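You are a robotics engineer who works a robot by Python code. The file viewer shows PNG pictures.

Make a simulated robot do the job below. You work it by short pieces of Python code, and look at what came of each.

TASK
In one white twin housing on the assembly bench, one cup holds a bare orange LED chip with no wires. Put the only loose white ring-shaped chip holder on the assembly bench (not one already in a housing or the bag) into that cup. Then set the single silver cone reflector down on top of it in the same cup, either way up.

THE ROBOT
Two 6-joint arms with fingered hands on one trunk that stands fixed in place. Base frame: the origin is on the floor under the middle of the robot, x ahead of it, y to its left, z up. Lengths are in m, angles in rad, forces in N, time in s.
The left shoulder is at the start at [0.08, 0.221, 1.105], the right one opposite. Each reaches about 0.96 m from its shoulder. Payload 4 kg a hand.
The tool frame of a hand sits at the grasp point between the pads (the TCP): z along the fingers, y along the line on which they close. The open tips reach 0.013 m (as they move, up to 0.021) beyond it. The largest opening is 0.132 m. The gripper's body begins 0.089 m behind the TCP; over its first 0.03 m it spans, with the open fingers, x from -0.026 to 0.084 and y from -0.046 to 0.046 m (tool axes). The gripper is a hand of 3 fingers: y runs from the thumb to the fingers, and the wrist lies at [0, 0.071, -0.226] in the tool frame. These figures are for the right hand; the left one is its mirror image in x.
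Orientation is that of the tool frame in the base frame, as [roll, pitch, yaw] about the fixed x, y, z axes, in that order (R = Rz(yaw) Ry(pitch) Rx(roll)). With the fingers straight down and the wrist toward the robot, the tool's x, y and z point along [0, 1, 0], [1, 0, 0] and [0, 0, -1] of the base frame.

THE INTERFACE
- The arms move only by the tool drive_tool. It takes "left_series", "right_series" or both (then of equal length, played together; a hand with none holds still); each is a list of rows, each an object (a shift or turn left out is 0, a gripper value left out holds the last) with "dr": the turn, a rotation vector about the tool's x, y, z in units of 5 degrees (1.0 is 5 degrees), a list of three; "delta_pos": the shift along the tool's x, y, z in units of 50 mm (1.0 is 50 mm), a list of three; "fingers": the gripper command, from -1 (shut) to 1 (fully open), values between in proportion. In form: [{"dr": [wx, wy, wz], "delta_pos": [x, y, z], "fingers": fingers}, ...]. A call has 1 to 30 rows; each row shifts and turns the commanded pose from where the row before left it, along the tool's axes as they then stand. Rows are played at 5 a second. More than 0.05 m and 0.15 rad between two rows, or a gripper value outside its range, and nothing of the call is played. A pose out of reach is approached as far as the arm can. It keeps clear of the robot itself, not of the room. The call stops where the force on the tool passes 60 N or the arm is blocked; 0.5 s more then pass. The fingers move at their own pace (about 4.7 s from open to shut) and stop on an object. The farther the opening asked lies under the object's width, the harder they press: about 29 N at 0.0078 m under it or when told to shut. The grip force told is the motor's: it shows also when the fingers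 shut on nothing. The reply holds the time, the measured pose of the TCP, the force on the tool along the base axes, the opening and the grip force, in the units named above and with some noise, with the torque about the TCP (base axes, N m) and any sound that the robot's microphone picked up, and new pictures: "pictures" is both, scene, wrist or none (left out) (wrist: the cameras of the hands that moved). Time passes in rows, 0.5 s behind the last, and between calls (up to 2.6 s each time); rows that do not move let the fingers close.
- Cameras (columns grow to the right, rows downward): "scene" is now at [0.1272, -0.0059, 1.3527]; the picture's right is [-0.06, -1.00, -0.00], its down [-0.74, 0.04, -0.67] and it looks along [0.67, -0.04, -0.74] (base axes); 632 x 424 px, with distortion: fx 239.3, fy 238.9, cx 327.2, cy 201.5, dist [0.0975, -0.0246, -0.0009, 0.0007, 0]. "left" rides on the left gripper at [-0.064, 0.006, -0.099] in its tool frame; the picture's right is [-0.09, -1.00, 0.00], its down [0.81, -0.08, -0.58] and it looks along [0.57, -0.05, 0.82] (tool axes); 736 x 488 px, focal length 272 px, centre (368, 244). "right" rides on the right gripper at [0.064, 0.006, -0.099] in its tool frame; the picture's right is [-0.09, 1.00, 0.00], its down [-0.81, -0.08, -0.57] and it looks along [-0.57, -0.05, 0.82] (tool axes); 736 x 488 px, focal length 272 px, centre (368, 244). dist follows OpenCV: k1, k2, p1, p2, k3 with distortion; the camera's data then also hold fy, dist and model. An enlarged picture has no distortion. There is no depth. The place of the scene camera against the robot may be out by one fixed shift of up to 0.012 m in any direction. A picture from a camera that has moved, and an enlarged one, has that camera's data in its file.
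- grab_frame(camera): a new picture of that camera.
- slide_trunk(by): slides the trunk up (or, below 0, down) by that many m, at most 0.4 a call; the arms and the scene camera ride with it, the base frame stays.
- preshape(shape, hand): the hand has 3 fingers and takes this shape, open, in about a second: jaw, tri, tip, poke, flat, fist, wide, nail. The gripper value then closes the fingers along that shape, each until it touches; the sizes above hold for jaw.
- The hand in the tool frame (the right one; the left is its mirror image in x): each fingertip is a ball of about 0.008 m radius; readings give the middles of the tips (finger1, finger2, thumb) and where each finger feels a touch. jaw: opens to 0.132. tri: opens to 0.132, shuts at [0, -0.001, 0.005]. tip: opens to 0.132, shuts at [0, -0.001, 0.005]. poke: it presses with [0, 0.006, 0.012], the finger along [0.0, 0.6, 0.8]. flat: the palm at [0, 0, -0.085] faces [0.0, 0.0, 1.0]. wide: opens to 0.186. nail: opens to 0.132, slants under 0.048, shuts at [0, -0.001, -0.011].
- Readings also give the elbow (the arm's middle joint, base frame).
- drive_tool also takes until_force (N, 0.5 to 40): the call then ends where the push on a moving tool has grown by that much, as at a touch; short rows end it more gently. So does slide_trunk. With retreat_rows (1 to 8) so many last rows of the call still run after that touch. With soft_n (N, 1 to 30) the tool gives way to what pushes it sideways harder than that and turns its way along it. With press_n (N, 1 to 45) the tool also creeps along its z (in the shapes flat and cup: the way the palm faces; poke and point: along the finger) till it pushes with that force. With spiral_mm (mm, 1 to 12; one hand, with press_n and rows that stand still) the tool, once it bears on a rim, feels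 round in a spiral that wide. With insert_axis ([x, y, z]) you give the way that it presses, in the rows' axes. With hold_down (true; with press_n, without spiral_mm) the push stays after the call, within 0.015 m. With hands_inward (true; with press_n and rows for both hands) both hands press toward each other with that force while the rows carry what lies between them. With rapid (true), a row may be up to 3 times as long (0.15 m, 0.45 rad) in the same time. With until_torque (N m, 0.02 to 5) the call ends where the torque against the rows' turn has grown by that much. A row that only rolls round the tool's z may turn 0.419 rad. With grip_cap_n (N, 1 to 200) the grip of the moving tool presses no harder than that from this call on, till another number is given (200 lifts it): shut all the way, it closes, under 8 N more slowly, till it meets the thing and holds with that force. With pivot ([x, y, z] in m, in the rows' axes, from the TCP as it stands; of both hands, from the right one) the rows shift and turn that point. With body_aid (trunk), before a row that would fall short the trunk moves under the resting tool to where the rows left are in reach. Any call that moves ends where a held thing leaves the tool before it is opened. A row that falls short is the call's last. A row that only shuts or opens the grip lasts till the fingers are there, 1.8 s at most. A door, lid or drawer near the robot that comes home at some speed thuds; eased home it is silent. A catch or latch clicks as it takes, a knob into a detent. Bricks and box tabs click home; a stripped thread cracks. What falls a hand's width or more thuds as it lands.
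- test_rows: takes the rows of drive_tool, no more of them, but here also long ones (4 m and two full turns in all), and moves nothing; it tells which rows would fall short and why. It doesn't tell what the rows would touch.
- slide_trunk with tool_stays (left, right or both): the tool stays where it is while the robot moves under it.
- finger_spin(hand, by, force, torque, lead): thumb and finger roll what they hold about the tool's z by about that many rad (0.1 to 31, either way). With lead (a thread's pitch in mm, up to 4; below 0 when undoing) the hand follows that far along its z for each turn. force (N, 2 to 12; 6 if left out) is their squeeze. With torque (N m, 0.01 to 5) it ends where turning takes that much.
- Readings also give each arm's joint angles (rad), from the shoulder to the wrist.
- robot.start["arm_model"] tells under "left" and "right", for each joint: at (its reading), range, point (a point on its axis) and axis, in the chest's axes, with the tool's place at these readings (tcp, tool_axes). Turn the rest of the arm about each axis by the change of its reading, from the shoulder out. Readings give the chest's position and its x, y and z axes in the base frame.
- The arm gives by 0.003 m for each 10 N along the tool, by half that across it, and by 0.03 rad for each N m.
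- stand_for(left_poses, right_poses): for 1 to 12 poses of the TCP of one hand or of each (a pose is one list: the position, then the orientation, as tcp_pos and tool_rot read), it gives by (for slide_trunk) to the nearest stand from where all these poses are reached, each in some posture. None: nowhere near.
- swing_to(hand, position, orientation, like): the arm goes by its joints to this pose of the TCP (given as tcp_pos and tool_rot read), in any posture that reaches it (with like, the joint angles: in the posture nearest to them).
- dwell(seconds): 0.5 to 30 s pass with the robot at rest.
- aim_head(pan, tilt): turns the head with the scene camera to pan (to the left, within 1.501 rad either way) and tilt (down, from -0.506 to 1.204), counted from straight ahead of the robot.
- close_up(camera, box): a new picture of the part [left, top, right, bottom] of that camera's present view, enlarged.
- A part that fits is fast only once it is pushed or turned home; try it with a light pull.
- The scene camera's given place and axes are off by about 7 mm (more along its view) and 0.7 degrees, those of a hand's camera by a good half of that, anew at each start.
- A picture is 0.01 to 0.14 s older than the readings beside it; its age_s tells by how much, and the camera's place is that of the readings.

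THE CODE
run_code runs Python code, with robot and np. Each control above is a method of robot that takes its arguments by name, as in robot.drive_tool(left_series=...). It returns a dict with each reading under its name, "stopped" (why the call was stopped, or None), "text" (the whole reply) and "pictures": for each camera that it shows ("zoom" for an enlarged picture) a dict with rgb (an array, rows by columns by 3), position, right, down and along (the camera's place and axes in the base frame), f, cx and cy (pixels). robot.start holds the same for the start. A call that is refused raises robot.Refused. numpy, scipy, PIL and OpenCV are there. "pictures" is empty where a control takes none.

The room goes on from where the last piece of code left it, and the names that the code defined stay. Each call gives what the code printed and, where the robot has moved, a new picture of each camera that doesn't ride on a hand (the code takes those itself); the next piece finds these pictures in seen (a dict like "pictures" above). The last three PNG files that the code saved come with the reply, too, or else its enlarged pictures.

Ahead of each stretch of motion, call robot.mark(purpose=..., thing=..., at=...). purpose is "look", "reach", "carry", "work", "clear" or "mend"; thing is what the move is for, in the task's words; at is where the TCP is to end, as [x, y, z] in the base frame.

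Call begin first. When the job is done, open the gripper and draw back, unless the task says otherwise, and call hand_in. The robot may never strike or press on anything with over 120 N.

Request:
begin()

```text
The code runs in /workdir/runs/start0.
time: 0.0
left_tcp_pos: [0.7082, 0.061, 0.56]
left_tool_rot: [2.656, 0.12, 1.541]
left_force: [0.2, 0.0, -0.2]
left_torque: [-0.01, 0.0, -0.02]
left_width: 0.1321
left_gripper_force: 0.0
left_shape: jaw
left_fingertips: [[-0.0124, 0.0737, 0.0044], [0.0119, 0.0744, 0.0053], [0.0002, -0.0754, 0.0037]]
left_joint angles: [-0.222, 0.644, 0.0, 0.935, 0.157, -1.763, 0.195]
left_elbow: [0.3309, 0.1642, 0.8265]
right_tcp_pos: [0.2708, -0.2066, 1.1488]
right_tool_rot: [-3.14, 0.001, 1.571]
right_force: [0.0, 0.4, -0.6]
right_torque: [-0.01, -0.01, 0.0]
right_width: 0.1318
right_gripper_force: 0.0
right_shape: jaw
right_fingertips: [[0.0126, 0.0741, 0.0047], [-0.0114, 0.0744, 0.0047], [-0.0003, -0.0751, 0.0045]]
right_joint angles: [-0.058, 1.326, 0.0, 2.267, -0.04, 1.995, 0.028]
right_elbow: [0.448, -0.2008, 1.0509]
trunk travel left (down, up): [-0.358, 0.482]
chest position: [0.0039, -0.0003, 1.1061]
chest axes: [[1.0, 0.0002, -0.0033], [-0.0002, 1.0, 0.0003], [0.0033, -0.0003, 1.0]]
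head pan, tilt: [-0.059, 0.827]
at 0 s; pictures: scene
```

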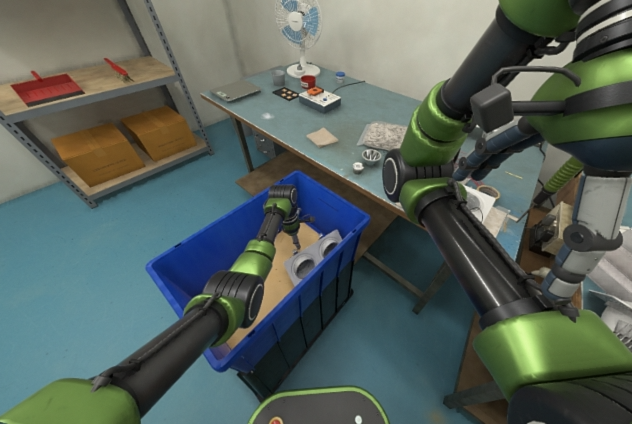

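```python
from PIL import Image
import json
print(robot.start.keys())
print(robot.start['arm_model'])
def save(p,name,scale=1):
    im=Image.fromarray(p['rgb'].astype(np.uint8))
    if scale!=1: im=im.resize((int(im.width*scale),int(im.height*scale)),Image.LANCZOS)
    im.save(name)
for c in ['left','right']:
    r=robot.grab_frame(camera=c)
    p=r['pictures'][c]
    print({k:v for k,v in p.items() if k!='rgb'})
    save(p,c+'.png',1.5)
r=robot.close_up(camera='scene',box=[300,90,560,260])
p=r['pictures']['zoom']; print({k:v for k,v in p.items() if k!='rgb'}, p['rgb'].shape)
save(p,'z.png')
```

```text
dict_keys(['stopped', 'text', 'time', 'left_tcp_pos', 'left_tool_rot', 'left_force', 'left_torque', 'left_width', 'left_gripper_force', 'left_shape', 'left_fingertips', 'left_joint angles', 'left_elbow', 'right_tcp_pos', 'right_tool_rot', 'right_force', 'right_torque', 'right_width', 'right_gripper_force', 'right_shape', 'right_fingertips', 'right_joint angles', 'right_elbow', 'trunk travel left (down, up)', 'chest position', 'chest axes', 'head pan, tilt', 'pictures', 'arm_model'])
{'left': {'at': [-0.22131, 0.6435, 0.0, 0.93637, 0.15673, -1.76226, 0.196], 'range': [[-1.8675, 1.8675], [-1.15192, 2.16421], [0.0, 0.0], [0.03491, 2.56563], [-2.86234, 2.86234], [-2.00713, 2.00713], [-3.00197, 3.00197]], 'point': [[0.076, 0.2212, 0.1039], [0.0764, 0.2211, 0.0003], [0.1425, 0.2063, -0.0894], [0.3264, 0.165, -0.276], [0.4336, 0.1409, -0.3126], [0.6605, 0.0899, -0.3098], [0.646, 0.0822, -0.3778]], 'axis': [[-0.0033, 0.0003, 1.0], [-0.2195, -0.9756, -0.0004], [0.0, 0.0, 0.0], [-0.2195, -0.9756, -0.0004], [-0.9755, 0.2195, -0.0123], [-0.2187, -0.9633, 0.1556], [0.2075, 0.1099, 0.972]], 'slides': [False, False, False, False, False, False, False], 'tcp': [0.704, 0.0611, -0.5404], 'tool_axes':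 [[0.0288, 0.9925, -0.1184], [0.8824, 0.0304, 0.4695], [0.4696, -0.118, -0.875]]}, 'right': {'at': [-0.05829, 1.3261, 0.0, 2.26683, -0.04084, 1.99491, 0.02775], 'range': [[-1.8675, 1.8675], [-1.15192, 2.16421], [0.0, 0.0], [0.03491, 2.56563], [-2.86234, 2.86234], [-2.00713, 2.00713], [-3.00197, 3.00197]], 'point': [[0.076, -0.2205, 0.1041], [0.0763, -0.2205, 0.0005], [0.1854, -0.2142, -0.0264], [0.4489, -0.1988, -0.0523], [0.435, -0.1996, 0.0627], [0.333, -0.2054, 0.2716], [0.2883, -0.2054, 0.2177]], 'axis': [[0.0033, -0.0003, -1.0], [0.0583, -0.9983, 0.0005], [0.0, 0.0, 0.0], [0.0583, -0.9983, 0.0005], [-0.4384, -0.0252, 0.8984], [0.0216, -0.9996, -0.0175], [-0.6385, -0.0003, -0.7696]], 'slides': [False, False, False, False, False, False, False], 'tcp': [0.2636, -0.2055, 0.0456], 'tool_axes': [[-0.0002, 1.0, -0.0003], [1.0, 0.0002, 0.0056], [0.0056, -0.0003, -1.0]]}}
{'position': array([0.6647, 0.0094, 0.6566]), 'right': array([-0.884 , -0.1223, -0.4513]), 'down': array([-0.3111,  0.8744,  0.3723]), 'along': array([ 0.3492,  0.4695, -0.811 ]), 'f': 272.2, 'cx': 368.0, 'cy': 244.0, 'age_s': 0.074}
{'position': array([ 0.2776, -0.1414,  1.2476]), 'right': array([ 9.956e-01, -9.370e-02,  1.000e-04]), 'down': array([-0.0767, -0.8145,  0.575 ]), 'along': array([-0.0539, -0.5724, -0.8182]), 'f': 272.2, 'cx': 368.0, 'cy': 244.0, 'age_s': 0.074}
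{'position': array([ 0.1272, -0.0059,  1.3527]), 'right': array([-5.960e-02, -9.982e-01, -1.000e-04]), 'down': array([-0.7373,  0.0441, -0.6741]), 'along': array([ 0.6729, -0.0401, -0.7386]), 'f': 601.6, 'cx': 75.8, 'cy': 274.7, 'age_s': 0.085} (421, 632, 3)
at 0 s; pictures: left.png, right.png, z.png
```

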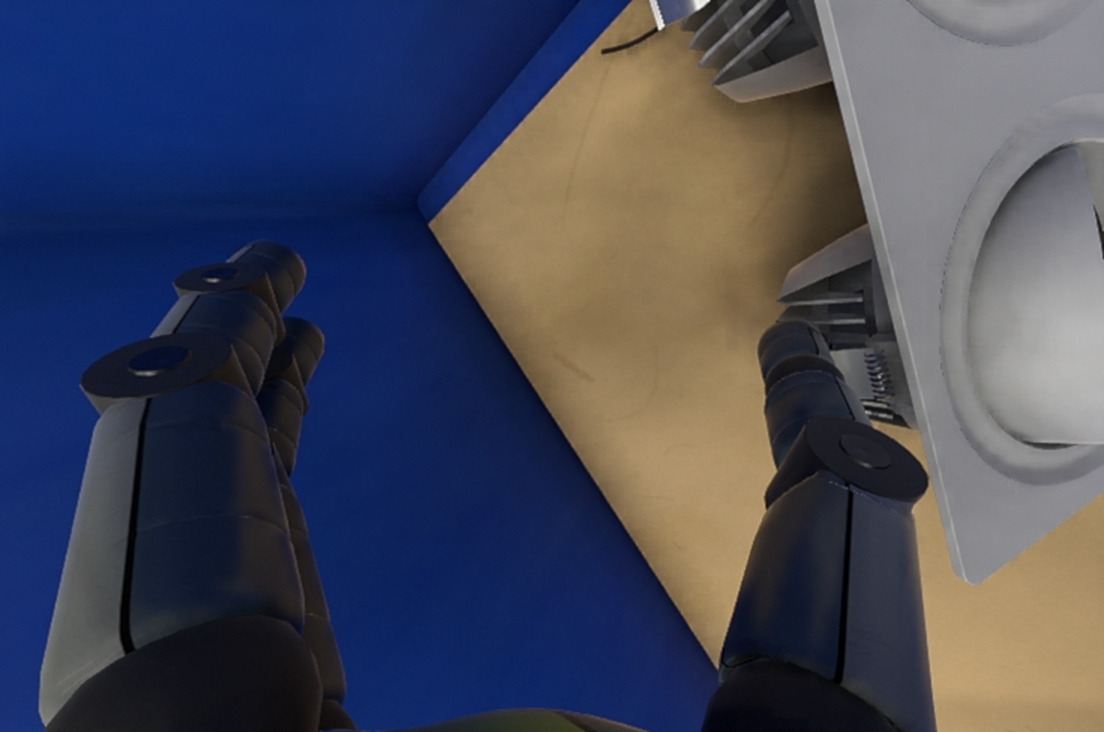

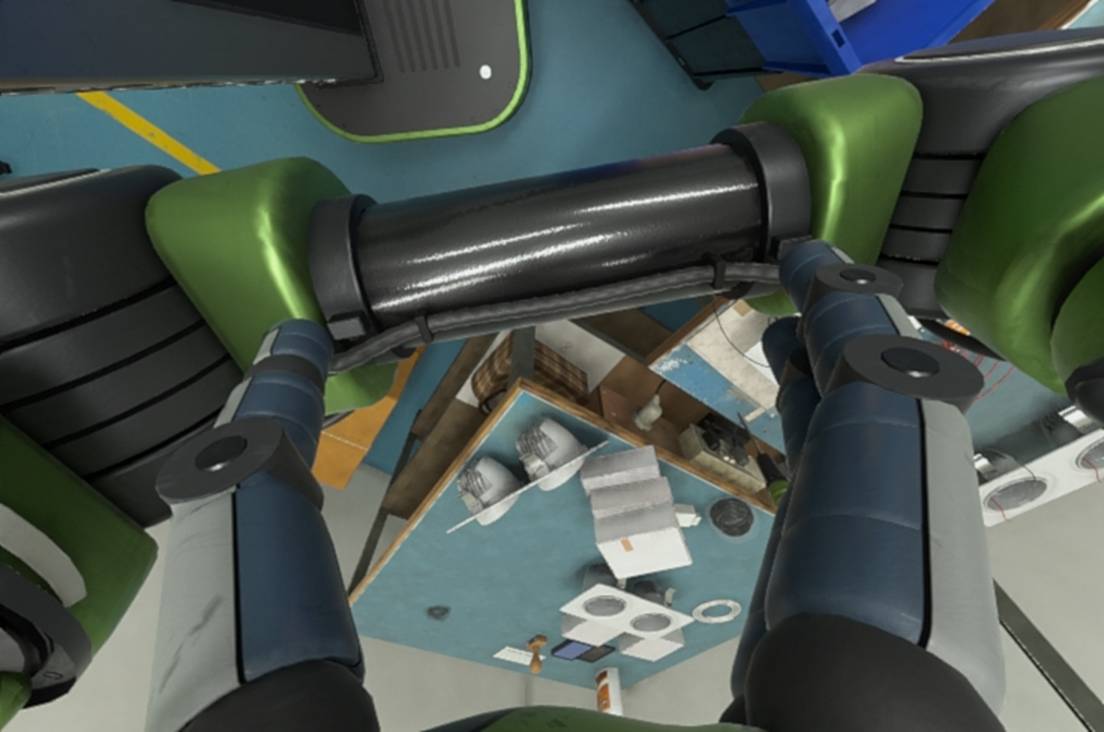

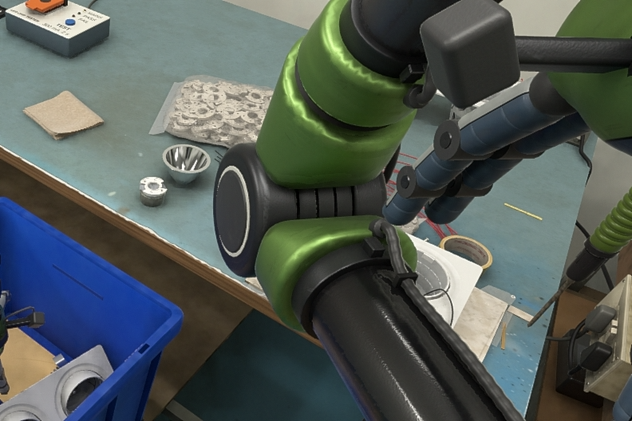

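```python
def zoom(cam,box,name,scale=1.6):
    r=robot.close_up(camera=cam,box=box)
    p=r['pictures']['zoom']; save(p,name,scale); return p
z1=zoom('scene',[335,135,405,182],'z1.png')
z2=zoom('scene',[440,150,560,250],'z2.png')
z3=zoom('scene',[130,150,400,400],'z3.png')
for p in (z1,z2,z3): print({k:v for k,v in p.items() if k!='rgb'}, p['rgb'].shape)
print({k:v for k,v in robot.start['pictures']['scene'].items() if k!='rgb'})
```

```text
{'position': array([ 0.1272, -0.0059,  1.3527]), 'right': array([-5.960e-02, -9.982e-01, -1.000e-04]), 'down': array([-0.7373,  0.0441, -0.6741]), 'along': array([ 0.6729, -0.0401, -0.7386]), 'f': 2152.9, 'cx': -65.1, 'cy': 594.5, 'age_s': 0.085} (421, 632, 3)
{'position': array([ 0.1272, -0.0059,  1.3527]), 'right': array([-5.960e-02, -9.982e-01, -1.000e-04]), 'down': array([-0.7373,  0.0441, -0.6741]), 'along': array([ 0.6729, -0.0401, -0.7386]), 'f': 1030.8, 'cx': -391.4, 'cy': 216.4, 'age_s': 0.085} (421, 632, 3)
{'position': array([ 0.1272, -0.0059,  1.3527]), 'right': array([-5.960e-02, -9.982e-01, -1.000e-04]), 'down': array([-0.7373,  0.0441, -0.6741]), 'along': array([ 0.6729, -0.0401, -0.7386]), 'f': 420.4, 'cx': 417.5, 'cy': 89.5, 'age_s': 0.085} (421, 632, 3)
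{'position': array([ 0.1272, -0.0059,  1.3527]), 'right': array([-5.960e-02, -9.982e-01, -1.000e-04]), 'down': array([-0.7373,  0.0441, -0.6741]), 'along': array([ 0.6729, -0.0401, -0.7386]), 'f': 239.3, 'cx': 327.2, 'cy': 201.5, 'fy': 238.9, 'dist': array([ 0.0975, -0.0246, -0.0009,  0.0007,  0.    ]), 'model': 'radial', 'age_s': 0.085}
at 0 s; pictures: z1.png, z2.png, z3.png
```

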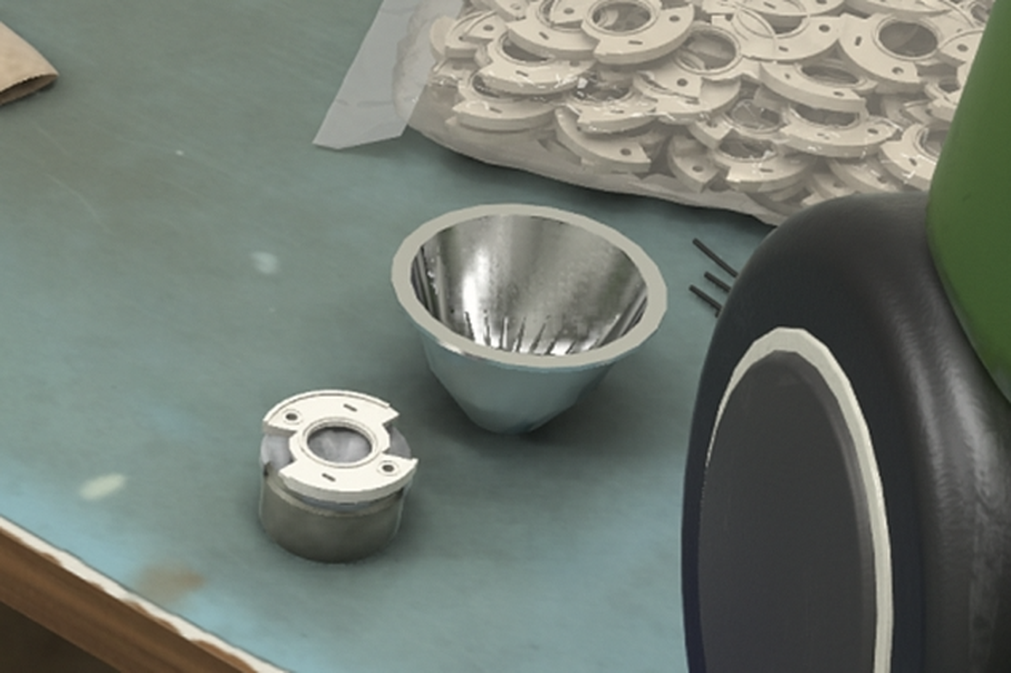

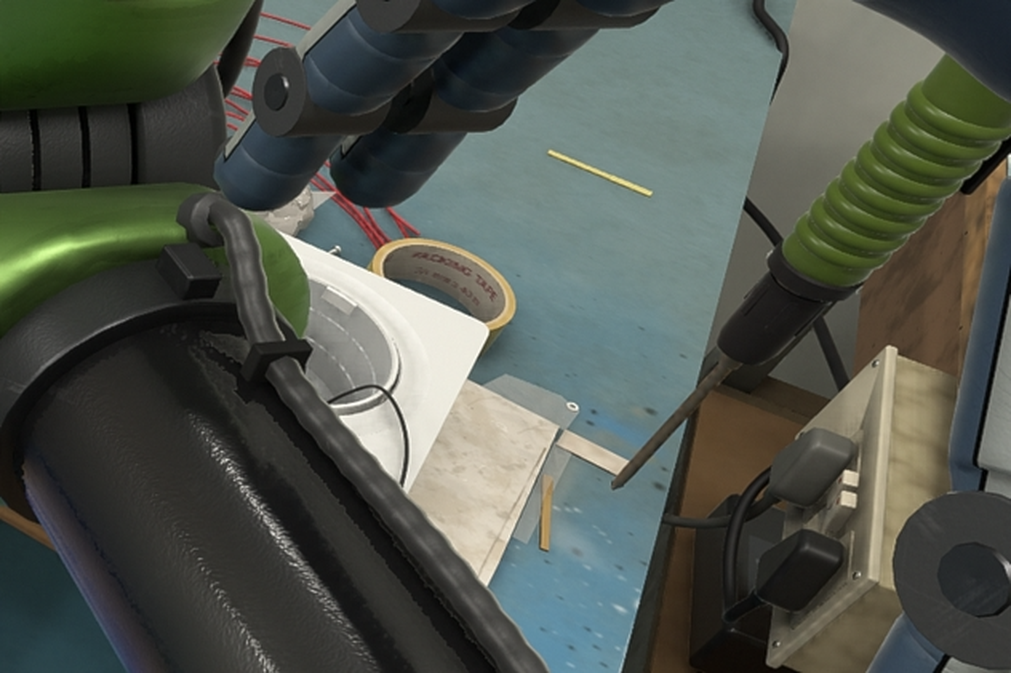

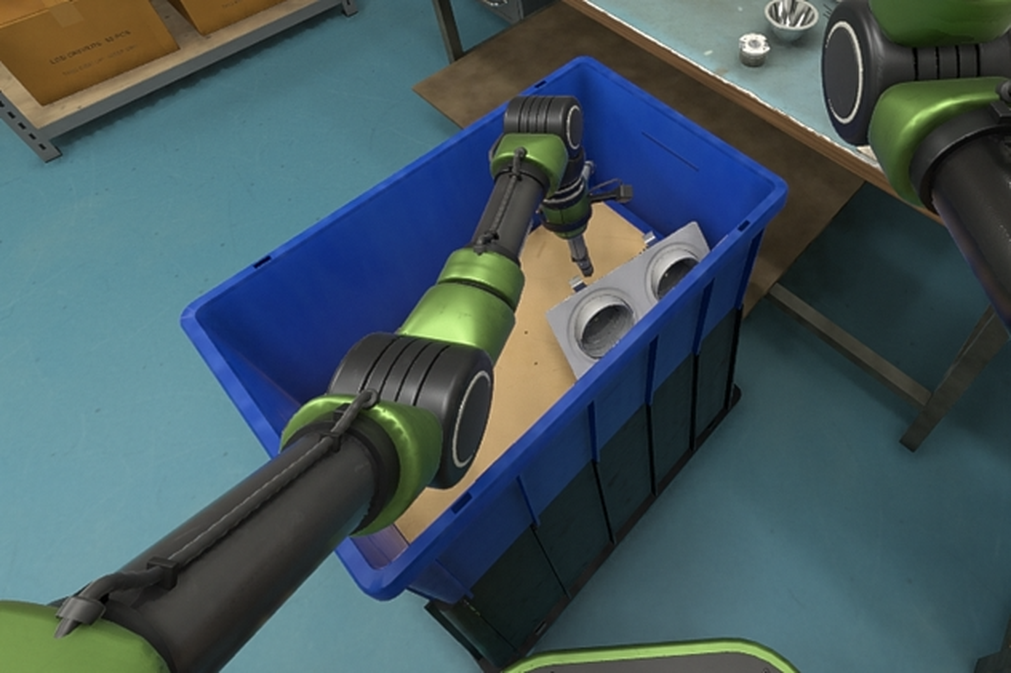

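```python
from scipy.spatial.transform import Rotation as Rot
from scipy.optimize import least_squares
import cv2
np.set_printoptions(precision=4,suppress=True,linewidth=150)
AM=robot.start['arm_model']
last=robot.start
def chest(st=None):
    st=st or last
    return np.array(st['chest position']), np.array(st['chest axes']).T
def fk(q,hand='right',st=None,pts=False):
    m=AM[hand]; R=np.eye(3); t=np.zeros(3); P=[]
    for i in range(7):
        a=np.array(m['axis'][i]); p=np.array(m['point'][i])
        P.append(R@p+t)
        if np.linalg.norm(a)<1e-6: continue
        Ri=Rot.from_rotvec(a/np.linalg.norm(a)*(q[i]-m['at'][i])).as_matrix()
        t=R@(p-Ri@p)+t; R=R@Ri
    c,C=chest(st)
    pos=C@(R@np.array(m['tcp'])+t)+c
    Rt=C@R@np.array(m['tool_axes']).T
    if pts: return pos,Rt,np.array([C@p+c for p in P])
    return pos,Rt
def rpy2R(r): return Rot.from_euler('xyz',r).as_matrix()
def R2rpy(R): return Rot.from_matrix(R).as_euler('xyz')
for h in ['left','right']:
    p,R,P=fk(last[h+'_joint angles'],h,pts=True); print(p,last[h+'_tcp_pos']); print(R-rpy2R(last[h+'_tool_rot'])); print(P)
    print('in tool',(P-p)@R)
def ik(pos,R,q0,hand='right'):
    m=AM[hand]; idx=[0,1,3,4,5,6]
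    lo=np.array([m['range'][i][0] for i in idx]); hi=np.array([m['range'][i][1] for i in idx])
    def full(x):
        q=np.zeros(7); q[idx]=x; return q
    def f(x):
        p,Rr=fk(full(x),hand)
        return np.r_[p-pos,0.3*Rot.from_matrix(Rr@R.T).as_rotvec()]
    s=least_squares(f,np.clip(np.array(q0)[idx],lo+1e-4,hi-1e-4),bounds=(lo,hi))
    return full(s.x),np.linalg.norm(s.fun)
def ray(p,u,v):
    if 'dist' in p and p['dist'] is not None:
        K=np.array([[p['f'],0,p['cx']],[0,p.get('fy',p['f']),p['cy']],[0,0,1]])
        x,y=cv2.undistortPoints(np.array([[[u,v]]],float),K,np.array(p['dist']))[0,0]
    else: x=(u-p['cx'])/p['f']; y=(v-p['cy'])/p['f']
    d=np.array(p['along'])+x*np.array(p['right'])+y*np.array(p['down'])
    return np.array(p['position']),d/np.linalg.norm(d)
def onz(p,u,v,z):
    o,d=ray(p,u,v); return o+d*(z-o[2])/d[2]
def proj(p,X):
    X=np.atleast_2d(X)-np.array(p['position'])
    z=X@np.array(p['along']); x=X@np.array(p['right'])/z; y=X@np.array(p['down'])/z
    if 'dist' in p and p['dist'] is not None:
        k1,k2,p1,p2,k3=p['dist']; r2=x*x+y*y; s=1+k1*r2+k2*r2**2+k3*r2**3
        x,y=x*s+2*p1*x*y+p2*(r2+2*x*x), y*s+p1*(r2+2*y*y)+2*p2*x*y
    return np.c_[p['cx']+p['f']*x,p['cy']+p.get('fy',p['f'])*y]
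def tri(rays):
    A=np.zeros((3,3));b=np.zeros(3)
    for o,d in rays:
        M=np.eye(3)-np.outer(d,d);A+=M;b+=M@o
    X=np.linalg.solve(A,b)
    return X,[np.linalg.norm(np.cross(X-o,d)) for o,d in rays]
S0=robot.start['pictures']['scene']
z4=zoom('right',[400,170,560,330],'z4.png')
z5=zoom('right',[590,190,736,370],'z5.png')
z6=zoom('scene',[470,150,632,330],'z6.png')
```

```text
[0.7057 0.0606 0.5632] [0.7082, 0.061, 0.56]
[[ 0.0002 -0.001   0.0018]
 [ 0.0001 -0.0006  0.0012]
 [ 0.0013  0.0019  0.0008]]
[[0.0802 0.2209 1.2098]
 [0.0803 0.2208 1.1062]
 [0.1461 0.206  1.0163]
 [0.3295 0.1646 0.8292]
 [0.4365 0.1405 0.7921]
 [0.6634 0.0894 0.794 ]
 [0.6485 0.0817 0.726 ]]
in tool [[ 0.0639 -0.2479 -0.8773]
 [ 0.0761 -0.2961 -0.7864]
 [ 0.074  -0.2801 -0.6751]
 [ 0.0606 -0.2061 -0.4208]
 [ 0.0442 -0.1293 -0.3356]
 [ 0.      0.0708 -0.2256]
 [ 0.      0.0258 -0.172 ]]
[ 0.2677 -0.206   1.1507] [0.2708, -0.2066, 1.1488]
[[-0.0005  0.      0.0041]
 [ 0.      0.0005  0.0005]
 [ 0.0005  0.0041 -0.    ]]
[[ 0.0803 -0.2208  1.2099]
 [ 0.0802 -0.2208  1.1063]
 [ 0.1893 -0.2145  1.079 ]
 [ 0.4527 -0.1991  1.0522]
 [ 0.4391 -0.1999  1.1673]
 [ 0.3378 -0.2058  1.3765]
 [ 0.2929 -0.2058  1.3227]]
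in tool [[-0.0147 -0.1873 -0.0596]
 [-0.0147 -0.1876  0.044 ]
 [-0.0084 -0.0786  0.0715]
 [ 0.0068  0.1847  0.0989]
 [ 0.0059  0.1715 -0.0161]
 [ 0.      0.0707 -0.2256]
 [ 0.      0.0257 -0.172 ]]
at 0 s; pictures: z4.png, z5.png, z6.png
```

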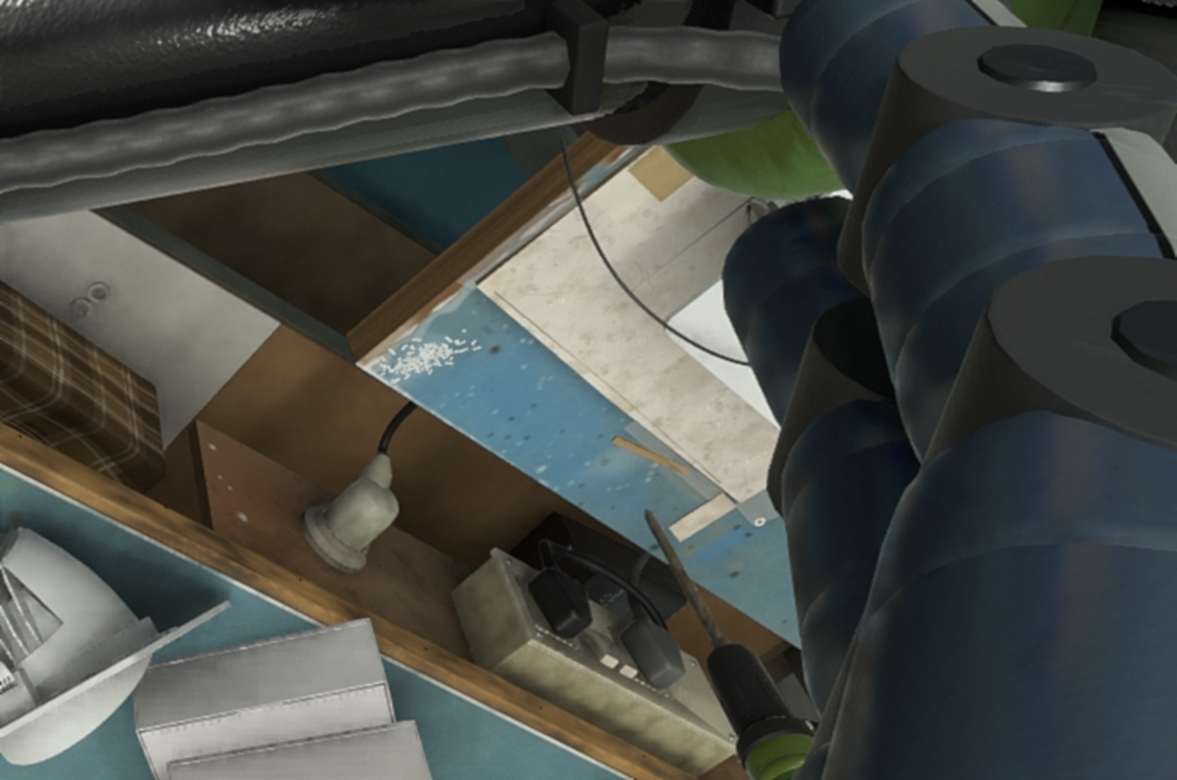

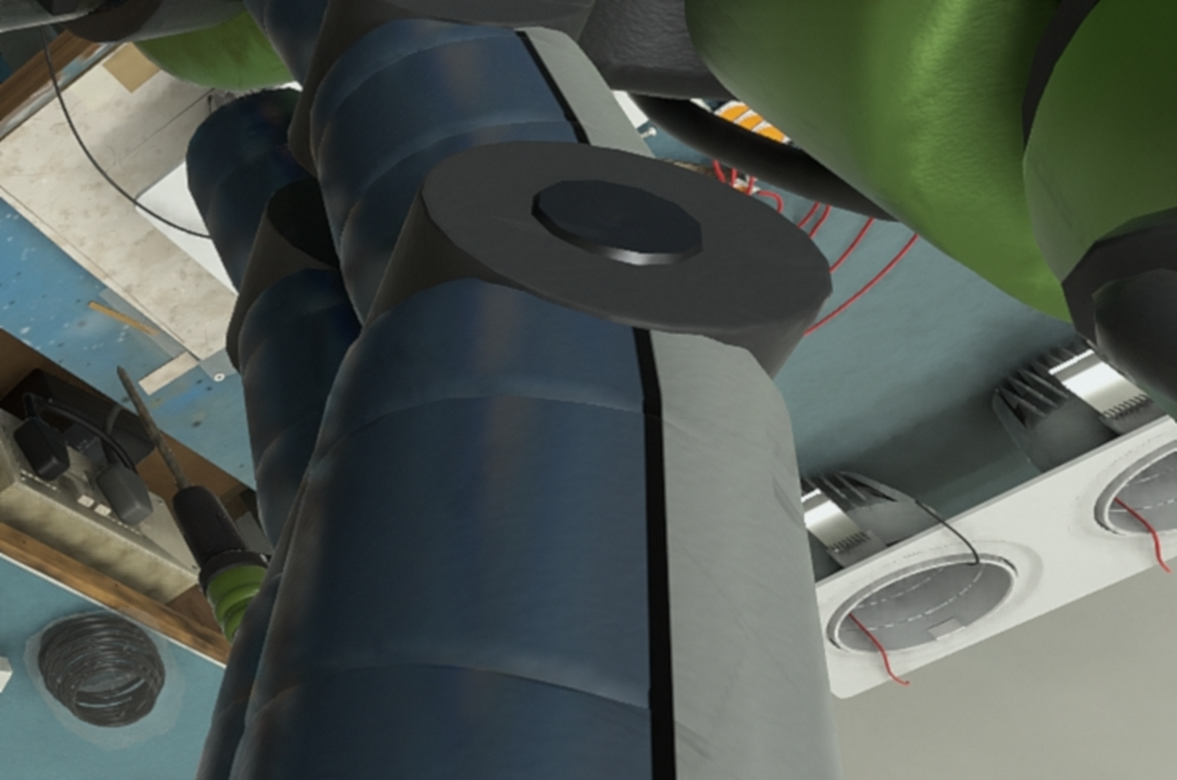

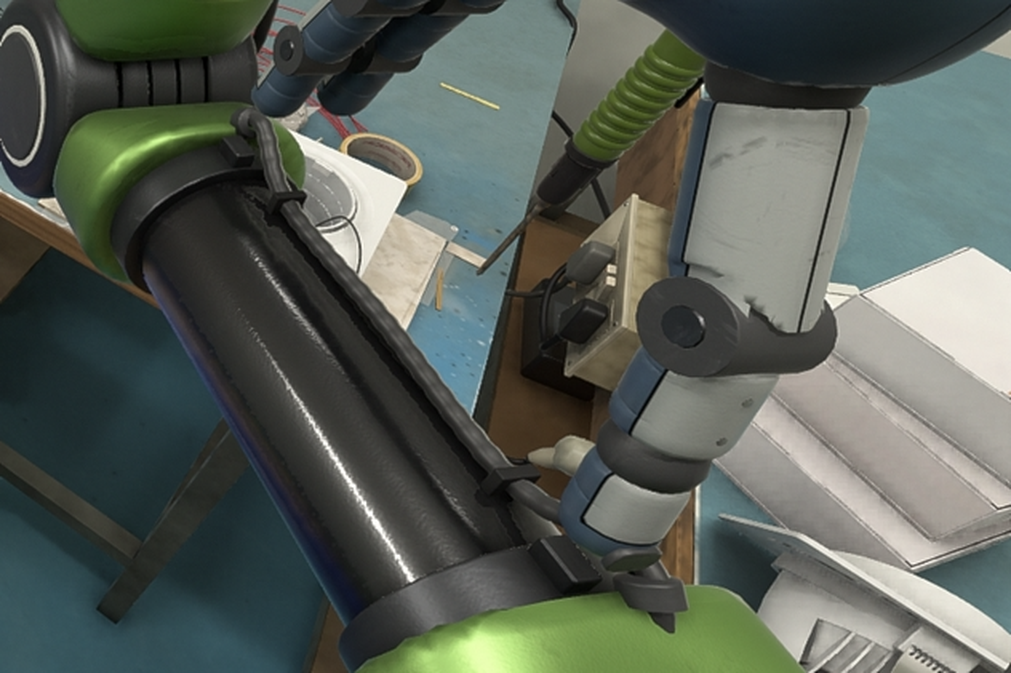

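```python
def r16(p,u,v,s=1.6): return ray(p,(u+.5)/s-.5,(v+.5)/s-.5)
def on16(p,u,v,z,s=1.6): return onz(p,(u+.5)/s-.5,(v+.5)/s-.5,z)
print('washer',tri([r16(z2,572,407),r16(z4,759,521)]))
print('strip end',tri([r16(z2,545,549),r16(z4,613,440)]))
print('driver tip',tri([r16(z2,613,487),r16(z4,648,511)]))
print('driver neck',tri([r16(z2,728,360),r16(z4,724,648)]))
print('driver body',tri([r16(z2,810,275),r16(z4,775,735)]))
```

```text
washer (array([ 0.5379, -0.5316,  0.8345]), [np.float64(0.005373807074219895), np.float64(0.005373807074219671)])
strip end (array([ 0.4816, -0.4998,  0.8145]), [np.float64(0.005280472322229737), np.float64(0.005280472322229797)])
driver tip (array([ 0.4788, -0.4997,  0.8591]), [np.float64(0.004621754157499691), np.float64(0.004621754157499841)])
driver neck (array([ 0.4671, -0.4812,  0.9462]), [np.float64(0.0039153505630831024), np.float64(0.003915350563083137)])
driver body (array([ 0.4642, -0.4768,  0.9878]), [np.float64(0.001397876163909574), np.float64(0.0013978761639097074)])
at 0 s; pictures: none, as the robot has not moved
```

```python
robot.mark(purpose='look',thing='assembly bench and white twin housing',at=last['right_tcp_pos'])
r=robot.aim_head(pan=-0.5,tilt=0.55); last=r
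print(r['text'])
S1=r['pictures']['scene']; save(S1,'s1.png',2)
```

```text
time: 1.3
left_tcp_pos: [0.7081, 0.0609, 0.5601]
left_tool_rot: [2.656, 0.117, 1.545]
left_force: [1.1, -0.3, -0.1]
left_torque: [0.04, -0.01, 0.01]
left_width: 0.1321
left_gripper_force: 0.0
left_shape: jaw
left_fingertips: [[-0.0124, 0.0737, 0.0044], [0.0119, 0.0744, 0.0053], [0.0002, -0.0754, 0.0037]]
left_joint angles: [-0.222, 0.644, 0.0, 0.935, 0.157, -1.763, 0.197]
left_elbow: [0.3309, 0.1642, 0.8265]
right_tcp_pos: [0.2704, -0.2066, 1.1487]
right_tool_rot: [-3.14, 0.001, 1.571]
right_force: [-0.1, -0.6, -0.2]
right_torque: [-0.01, 0.05, -0.01]
right_width: 0.1318
right_gripper_force: 0.0
right_shape: jaw
right_fingertips: [[0.0126, 0.0741, 0.0047], [-0.0114, 0.0744, 0.0047], [-0.0003, -0.0751, 0.0045]]
right_joint angles: [-0.059, 1.326, 0.0, 2.267, -0.042, 1.993, 0.028]
right_elbow: [0.448, -0.2008, 1.0509]
trunk travel left (down, up): [-0.358, 0.482]
chest position: [0.0039, -0.0003, 1.1061]
chest axes: [[1.0, 0.0, -0.0033], [0.0, 1.0, 0.0003], [0.0033, -0.0003, 1.0]]
head pan, tilt: [-0.499, 0.55]
at 1 s; pictures: scene, s1.png
```

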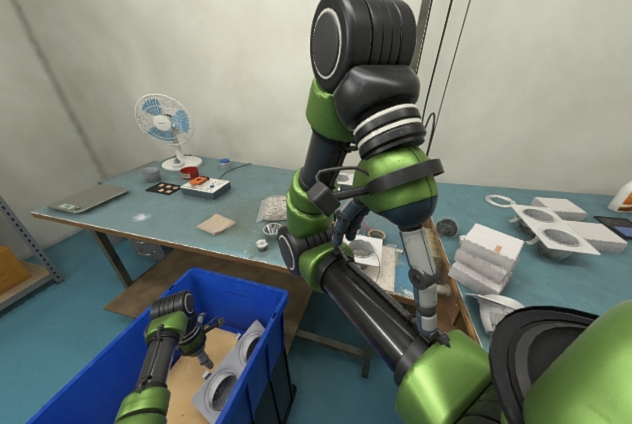

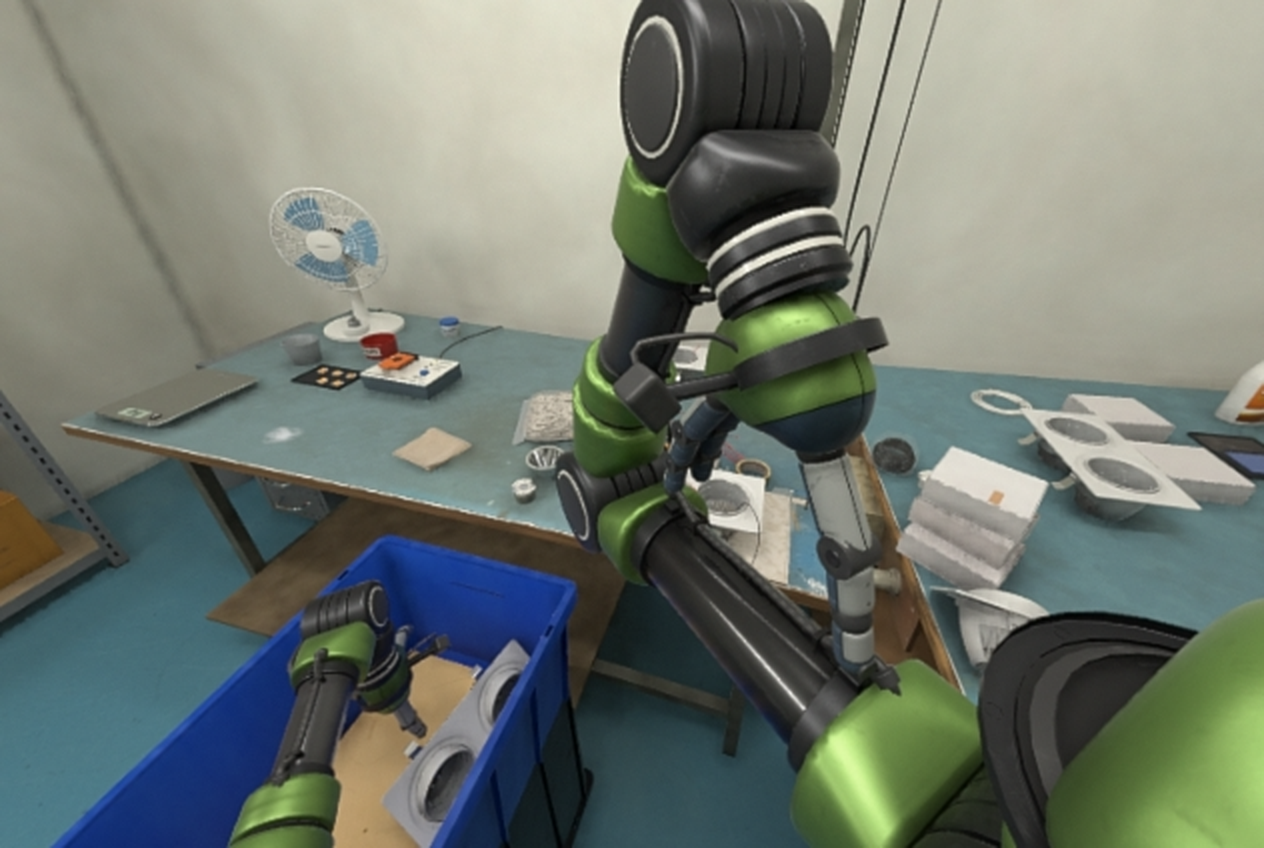

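```python
print('ring',on16(z1,340,442,0.84),'refl',on16(z1,529,283,0.86))
print('cupR',on16(S1,722,497,0.88,2))
for uv in [(65,425),(560,533),(830,600)]: print('edge',on16(S1,*uv,0.82,2))
for uv in [(385,537),(575,585)]: print('bin',on16(S1,*uv,0.72,2))
print('notches',on16(z1,280,450,0.84),on16(z1,400,435,0.84),'holes',on16(z1,290,416,0.84),on16(z1,388,468,0.84))
def Rdown(phi):
    # fingers down, tool y at azimuth phi (deg)
    y=np.array([np.cos(np.radians(phi)),np.sin(np.radians(phi)),0]); z=np.array([0,0,-1.]); return np.c_[np.cross(y,z),y,z]
def allik(pos,R,dz=0):
    out=[]
    for q5 in (-2.3,0,2.3):
      for q6 in ((-1.3,) if q5==0 else (1.3,)):
        for q7 in (-2.3,0,2.3):
            q,e=ik(np.array(pos)-[0,0,dz],R,[0,0.7,0,1.2,q5,q6,q7])
            if e<1e-3 and not any(np.abs(q-o).max()<0.05 for o in out): out.append(q)
    return out
for dz in (0,0.15,0.3):
  for name,pos in (('ring',[0.745,-0.145,0.84]),('cup',[0.62,-0.33,0.95])):
    for phi in (45,90,135,180,225,270,315):
        print(dz,name,phi,[np.round(q,2).tolist() for q in allik(pos,Rdown(phi),dz)])
```

```text
ring [ 0.7485 -0.1465  0.84  ] refl [ 0.7798 -0.194   0.86  ]
cupR [ 0.5557 -0.4006  0.88  ]
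edge [1.3947 0.5474 0.82  ]
edge [ 0.6611 -0.1768  0.82  ]
edge [ 0.3811 -0.4531  0.82  ]
bin [0.8993 0.0705 0.72  ]
bin [ 0.6389 -0.1844  0.72  ]
notches [ 0.7465 -0.1322  0.84  ] [ 0.7502 -0.1609  0.84  ] holes [ 0.7587 -0.1362  0.84  ] [ 0.7385 -0.1562  0.84  ]
0 ring 45 []
0 ring 90 [[-0.22, 1.1, 0.0, 0.87, -0.77, -2.01, -1.68], [-0.22, 1.1, 0.0, 0.87, 2.38, 2.01, 1.46]]
0 ring 135 [[-0.2, 0.92, 0.0, 1.24, -0.57, -1.7, -2.36], [-0.2, 0.92, 0.0, 1.24, 2.57, 1.7, 0.78]]
0 ring 180 []
0 ring 225 [[-0.04, 0.89, 0.0, 1.3, -2.69, 1.63, -0.59], [-0.04, 0.89, 0.0, 1.3, 0.45, -1.63, 2.56]]
0 ring 270 [[-0.01, 1.03, 0.0, 1.0, -2.39, 1.91, -1.26], [-0.01, 1.03, 0.0, 1.0, 0.75, -1.91, 1.89]]
0 ring 315 []
0 cup 45 []
0 cup 90 []
0 cup 135 []
0 cup 180 []
0 cup 225 []
0 cup 270 []
0 cup 315 []
0.15 ring 45 []
0.15 ring 90 [[-0.22, 1.01, 0.0, 0.61, -0.69, -1.74, -1.43], [-0.22, 1.01, 0.0, 0.61, 2.45, 1.74, 1.71]]
0.15 ring 135 [[-0.2, 0.77, 0.0, 1.07, -0.57, -1.43, -2.19], [-0.2, 0.77, 0.0, 1.07, 2.57, 1.43, 0.95]]
0.15 ring 180 []
0.15 ring 225 [[-0.04, 0.73, 0.0, 1.14, -2.68, 1.34, -0.73], [-0.04, 0.73, 0.0, 1.14, 0.46, -1.34, 2.42]]
0.15 ring 270 [[-0.01, 0.92, 0.0, 0.79, -2.44, 1.67, -1.48], [-0.01, 0.92, 0.0, 0.78, 0.7, -1.67, 1.66]]
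0.15 ring 315 []
0.15 cup 45 []
0.15 cup 90 []
0.15 cup 135 [[0.12, 0.55, 0.0, 1.82, -0.42, -1.77, -2.69], [0.12, 0.55, 0.0, 1.82, 2.72, 1.77, 0.45]]
0.15 cup 180 [[0.23, 0.53, 0.0, 1.87, 0.15, -1.71, 2.98]]
0.15 cup 225 [[0.31, 0.59, 0.0, 1.74, -2.49, 1.89, -0.75], [0.31, 0.59, 0.0, 1.74, 0.65, -1.89, 2.39]]
0.15 cup 270 []
0.15 cup 315 []
0.3 ring 45 []
0.3 ring 90 []
0.3 ring 135 [[-0.2, 0.84, 0.0, 0.49, -0.68, -1.02, -1.88], [-0.2, 0.84, 0.0, 0.49, 2.46, 1.02, 1.26]]
0.3 ring 180 [[-0.13, 0.67, 0.0, 0.81, -0.12, -0.79, -2.96]]
0.3 ring 225 [[-0.04, 0.75, 0.0, 0.66, -2.57, 0.94, -0.98], [-0.04, 0.75, 0.0, 0.65, 0.57, -0.94, 2.17]]
0.3 ring 270 []
0.3 ring 315 []
0.3 cup 45 []
0.3 cup 90 [[0.07, 0.48, 0.0, 1.45, -0.72, -1.8, -1.86], [0.07, 0.48, 0.0, 1.45, 2.42, 1.8, 1.28]]
0.3 cup 135 [[0.12, 0.36, 0.0, 1.64, -0.41, -1.43, -2.54], [0.12, 0.36, 0.0, 1.64, 2.73, 1.43, 0.6]]
0.3 cup 180 [[0.23, 0.33, 0.0, 1.69, 0.15, -1.33, 2.93]]
0.3 cup 225 [[0.31, 0.41, 0.0, 1.56, -2.53, 1.6, -0.96], [0.31, 0.41, 0.0, 1.56, 0.61, -1.6, 2.18]]
0.3 cup 270 [[0.32, 0.56, 0.0, 1.32, -2.4, 2.01, -1.61], [0.32, 0.56, 0.0, 1.32, 0.74, -2.01, 1.53]]
0.3 cup 315 []
at 1 s; pictures: none, as the robot has not moved
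```

```python
q0=np.array(last['right_joint angles'])
dz=0.22
for pos,phi in (([0.67,-0.27,1.04],210),([0.68,-0.25,1.03],205)):
  for q1 in allik(pos,Rdown(phi),dz):
    print('q1',q1)
    a=fk(q0)[0];b=fk(q1)[0]
    for s in np.linspace(0,1,9):
        p,R,P=fk(q0+(q1-q0)*s,pts=True)
        d=(b-a)/np.linalg.norm(b-a)
        print('  ',round(s,2),p+[0,0,dz],'dev',round(np.linalg.norm(np.cross(p-a,d)),3),'wrist',P[5]+[0,0,dz],'elbow',P[3]+[0,0,dz])
```

```text
q1 [ 0.1584  0.6698  0.      1.6675 -2.7177  1.7435 -0.4792]
   0.0 [ 0.2672 -0.2055  1.3709] dev 0.0 wrist [ 0.3378 -0.2056  1.5965] elbow [ 0.4526 -0.1988  1.2722]
   0.12 [ 0.2834 -0.1499  1.3754] dev 0.058 wrist [ 0.3845 -0.2111  1.5801] elbow [ 0.4474 -0.2091  1.2418]
   0.25 [ 0.3281 -0.1004  1.3789] dev 0.118 wrist [ 0.4302 -0.2192  1.556 ] elbow [ 0.4394 -0.2191  1.212 ]
   0.38 [ 0.3976 -0.0669  1.3703] dev 0.171 wrist [ 0.4734 -0.2297  1.5241] elbow [ 0.4288 -0.2287  1.183 ]
   0.5 [ 0.4814 -0.0573  1.3411] dev 0.204 wrist [ 0.5129 -0.2423  1.4849] elbow [ 0.4155 -0.2375  1.1549]
   0.62 [ 0.5645 -0.0756  1.2878] dev 0.206 wrist [ 0.5473 -0.2568  1.4386] elbow [ 0.3998 -0.2454  1.128 ]
   0.75 [ 0.631  -0.1211  1.2133] dev 0.17 wrist [ 0.5754 -0.2726  1.3861] elbow [ 0.3818 -0.2523  1.1024]
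   0.88 [ 0.6683 -0.1888  1.1265] dev 0.099 wrist [ 0.5962 -0.289   1.3281] elbow [ 0.3616 -0.258   1.0783]
   1.0 [ 0.67 -0.27  1.04] dev 0.0 wrist [ 0.6088 -0.3054  1.2656] elbow [ 0.3395 -0.2622  1.0558]
q1 [ 0.1586  0.6697  0.      1.667   0.424  -1.7431  2.6621]
   0.0 [ 0.2672 -0.2055  1.3709] dev 0.0 wrist [ 0.3378 -0.2056  1.5965] elbow [ 0.4526 -0.1988  1.2722]
   0.12 [ 0.1958 -0.2526  1.4439] dev 0.06 wrist [ 0.3845 -0.2111  1.5801] elbow [ 0.4474 -0.2091  1.2418]
   0.25 [ 0.2065 -0.2944  1.5711] dev 0.16 wrist [ 0.4302 -0.2192  1.556 ] elbow [ 0.4394 -0.2192  1.212 ]
   0.38 [ 0.3244 -0.3243  1.6815] dev 0.308 wrist [ 0.4734 -0.2297  1.5241] elbow [ 0.4288 -0.2287  1.183 ]
   0.5 [ 0.5165 -0.3386  1.7008] dev 0.434 wrist [ 0.5128 -0.2424  1.4849] elbow [ 0.4155 -0.2375  1.1549]
   0.62 [ 0.7041 -0.3365  1.5965] dev 0.464 wrist [ 0.5472 -0.2569  1.4386] elbow [ 0.3998 -0.2455  1.1279]
   0.75 [ 0.8066 -0.3197  1.4001] dev 0.371 wrist [ 0.5753 -0.2726  1.3861] elbow [ 0.3818 -0.2524  1.1023]
   0.88 [ 0.787  -0.2942  1.1886] dev 0.191 wrist [ 0.5962 -0.289   1.3281] elbow [ 0.3616 -0.258   1.0783]
   1.0 [ 0.67 -0.27  1.04] dev 0.0 wrist [ 0.6088 -0.3054  1.2656] elbow [ 0.3395 -0.2623  1.0558]
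q1 [ 0.1097  0.6617  0.      1.647  -2.7992  1.6799 -0.3969]
   0.0 [ 0.2672 -0.2055  1.3709] dev 0.0 wrist [ 0.3378 -0.2056  1.5965] elbow [ 0.4526 -0.1988  1.2722]
   0.12 [ 0.282  -0.1475  1.3766] dev 0.06 wrist [ 0.3856 -0.2092  1.58  ] elbow [ 0.4472 -0.2069  1.2415]
   0.25 [ 0.3266 -0.0945  1.3815] dev 0.123 wrist [ 0.4324 -0.2149  1.5553] elbow [ 0.4391 -0.2148  1.2113]
   0.38 [ 0.3973 -0.0571  1.3735] dev 0.178 wrist [ 0.4767 -0.2225  1.5226] elbow [ 0.4284 -0.2223  1.1819]
   0.5 [ 0.4835 -0.0434  1.3434] dev 0.212 wrist [ 0.5173 -0.2319  1.4821] elbow [ 0.4151 -0.2293  1.1535]
   0.62 [ 0.5694 -0.0583  1.2874] dev 0.213 wrist [ 0.5527 -0.2428  1.4343] elbow [ 0.3994 -0.2356  1.1263]
   0.75 [ 0.6384 -0.1015  1.2092] dev 0.176 wrist [ 0.5816 -0.2547  1.38  ] elbow [ 0.3814 -0.2412  1.1005]
   0.88 [ 0.6774 -0.1683  1.1187] dev 0.102 wrist [ 0.603  -0.2673  1.3201] elbow [ 0.3612 -0.2458  1.0763]
   1.0 [ 0.68 -0.25  1.03] dev 0.0 wrist [ 0.616  -0.2799  1.2556] elbow [ 0.339  -0.2493  1.0537]
q1 [ 0.1099  0.6616  0.      1.6466  0.3425 -1.6795  2.7444]
   0.0 [ 0.2672 -0.2055  1.3709] dev 0.0 wrist [ 0.3378 -0.2056  1.5965] elbow [ 0.4526 -0.1988  1.2722]
   0.12 [ 0.1972 -0.2504  1.4431] dev 0.054 wrist [ 0.3855 -0.2092  1.58  ] elbow [ 0.4472 -0.2069  1.2415]
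   0.25 [ 0.2085 -0.2898  1.5693] dev 0.152 wrist [ 0.4323 -0.2149  1.5553] elbow [ 0.4391 -0.2148  1.2113]
   0.38 [ 0.3267 -0.3168  1.6791] dev 0.302 wrist [ 0.4767 -0.2225  1.5226] elbow [ 0.4284 -0.2223  1.1819]
   0.5 [ 0.5193 -0.3279  1.6981] dev 0.431 wrist [ 0.5172 -0.2319  1.4821] elbow [ 0.4151 -0.2293  1.1535]
   0.62 [ 0.7081 -0.3227  1.5934] dev 0.463 wrist [ 0.5526 -0.2428  1.4343] elbow [ 0.3994 -0.2357  1.1263]
   0.75 [ 0.8123 -0.3037  1.3958] dev 0.372 wrist [ 0.5816 -0.2548  1.38  ] elbow [ 0.3814 -0.2412  1.1005]
   0.88 [ 0.7948 -0.2766  1.1822] dev 0.192 wrist [ 0.603  -0.2673  1.3201] elbow [ 0.3612 -0.2458  1.0762]
   1.0 [ 0.68 -0.25  1.03] dev 0.0 wrist [ 0.616  -0.2799  1.2556] elbow [ 0.339  -0.2494  1.0537]
at 1 s; pictures: none, as the robot has not moved
```

```python
def show(r,h='right'):
    global last; last=r
    print('t',r['time'],'stopped',r['stopped'])
    for k in ['tcp_pos','tool_rot','force','torque','width','gripper_force','fingertips','joint angles']: print('  ',k,r.get(h+'_'+k))
    ex=[l for l in r['text'].split('\n') if not l.startswith(('left_','time','trunk','chest','head')) and not any(l.startswith('right_'+k+':') for k in ['tcp_pos','tool_rot','force','torque','width','gripper_force','fingertips','joint angles','elbow','shape'])]
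    print('  ',ex)
robot.mark(purpose='reach',thing='white ring-shaped chip holder',at=[0.67,-0.27,1.04])
r=robot.slide_trunk(by=0.22,until_force=10); show(r); print(r['left_tcp_pos'],r['left_force'],r['chest position'])
```

```text
t 15.5 stopped None
   tcp_pos [0.2706, -0.2056, 1.3685]
   tool_rot [-3.14, 0.001, 1.571]
   force [0.8, 0.3, -0.1]
   torque [-0.04, -0.03, -0.02]
   width 0.1318
   gripper_force 0.0
   fingertips [[0.0126, 0.0741, 0.0047], [-0.0114, 0.0744, 0.0047], [-0.0003, -0.0751, 0.0045]]
   joint angles [-0.059, 1.333, 0.0, 2.262, -0.042, 1.991, 0.028]
   []
[0.7083, 0.0608, 0.7801] [-0.7, -1.1, 0.5] [0.005, -0.0011, 1.3225]
at 16 s; pictures: scene
```

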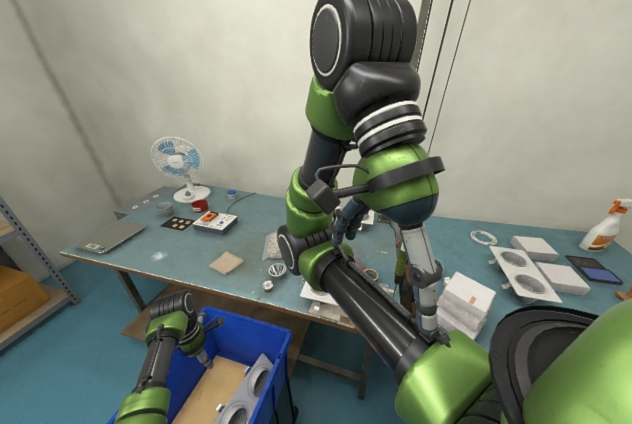

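```python
S2=seen['scene']
z7=zoom('scene',[245,255,310,298],'z7.png')
z8=zoom('scene',[280,230,430,340],'z8.png')
print({k:v for k,v in z7.items() if k!='rgb'})
```

```text
{'position': array([ 0.1291, -0.0517,  1.5982]), 'right': array([-0.4792, -0.8777,  0.0013]), 'down': array([-0.4617,  0.2508, -0.8509]), 'along': array([ 0.7465, -0.4083, -0.5254]), 'f': 2359.6, 'cx': 799.0, 'cy': -519.9, 'age_s': 0.095}
at 16 s; pictures: z7.png, z8.png
```

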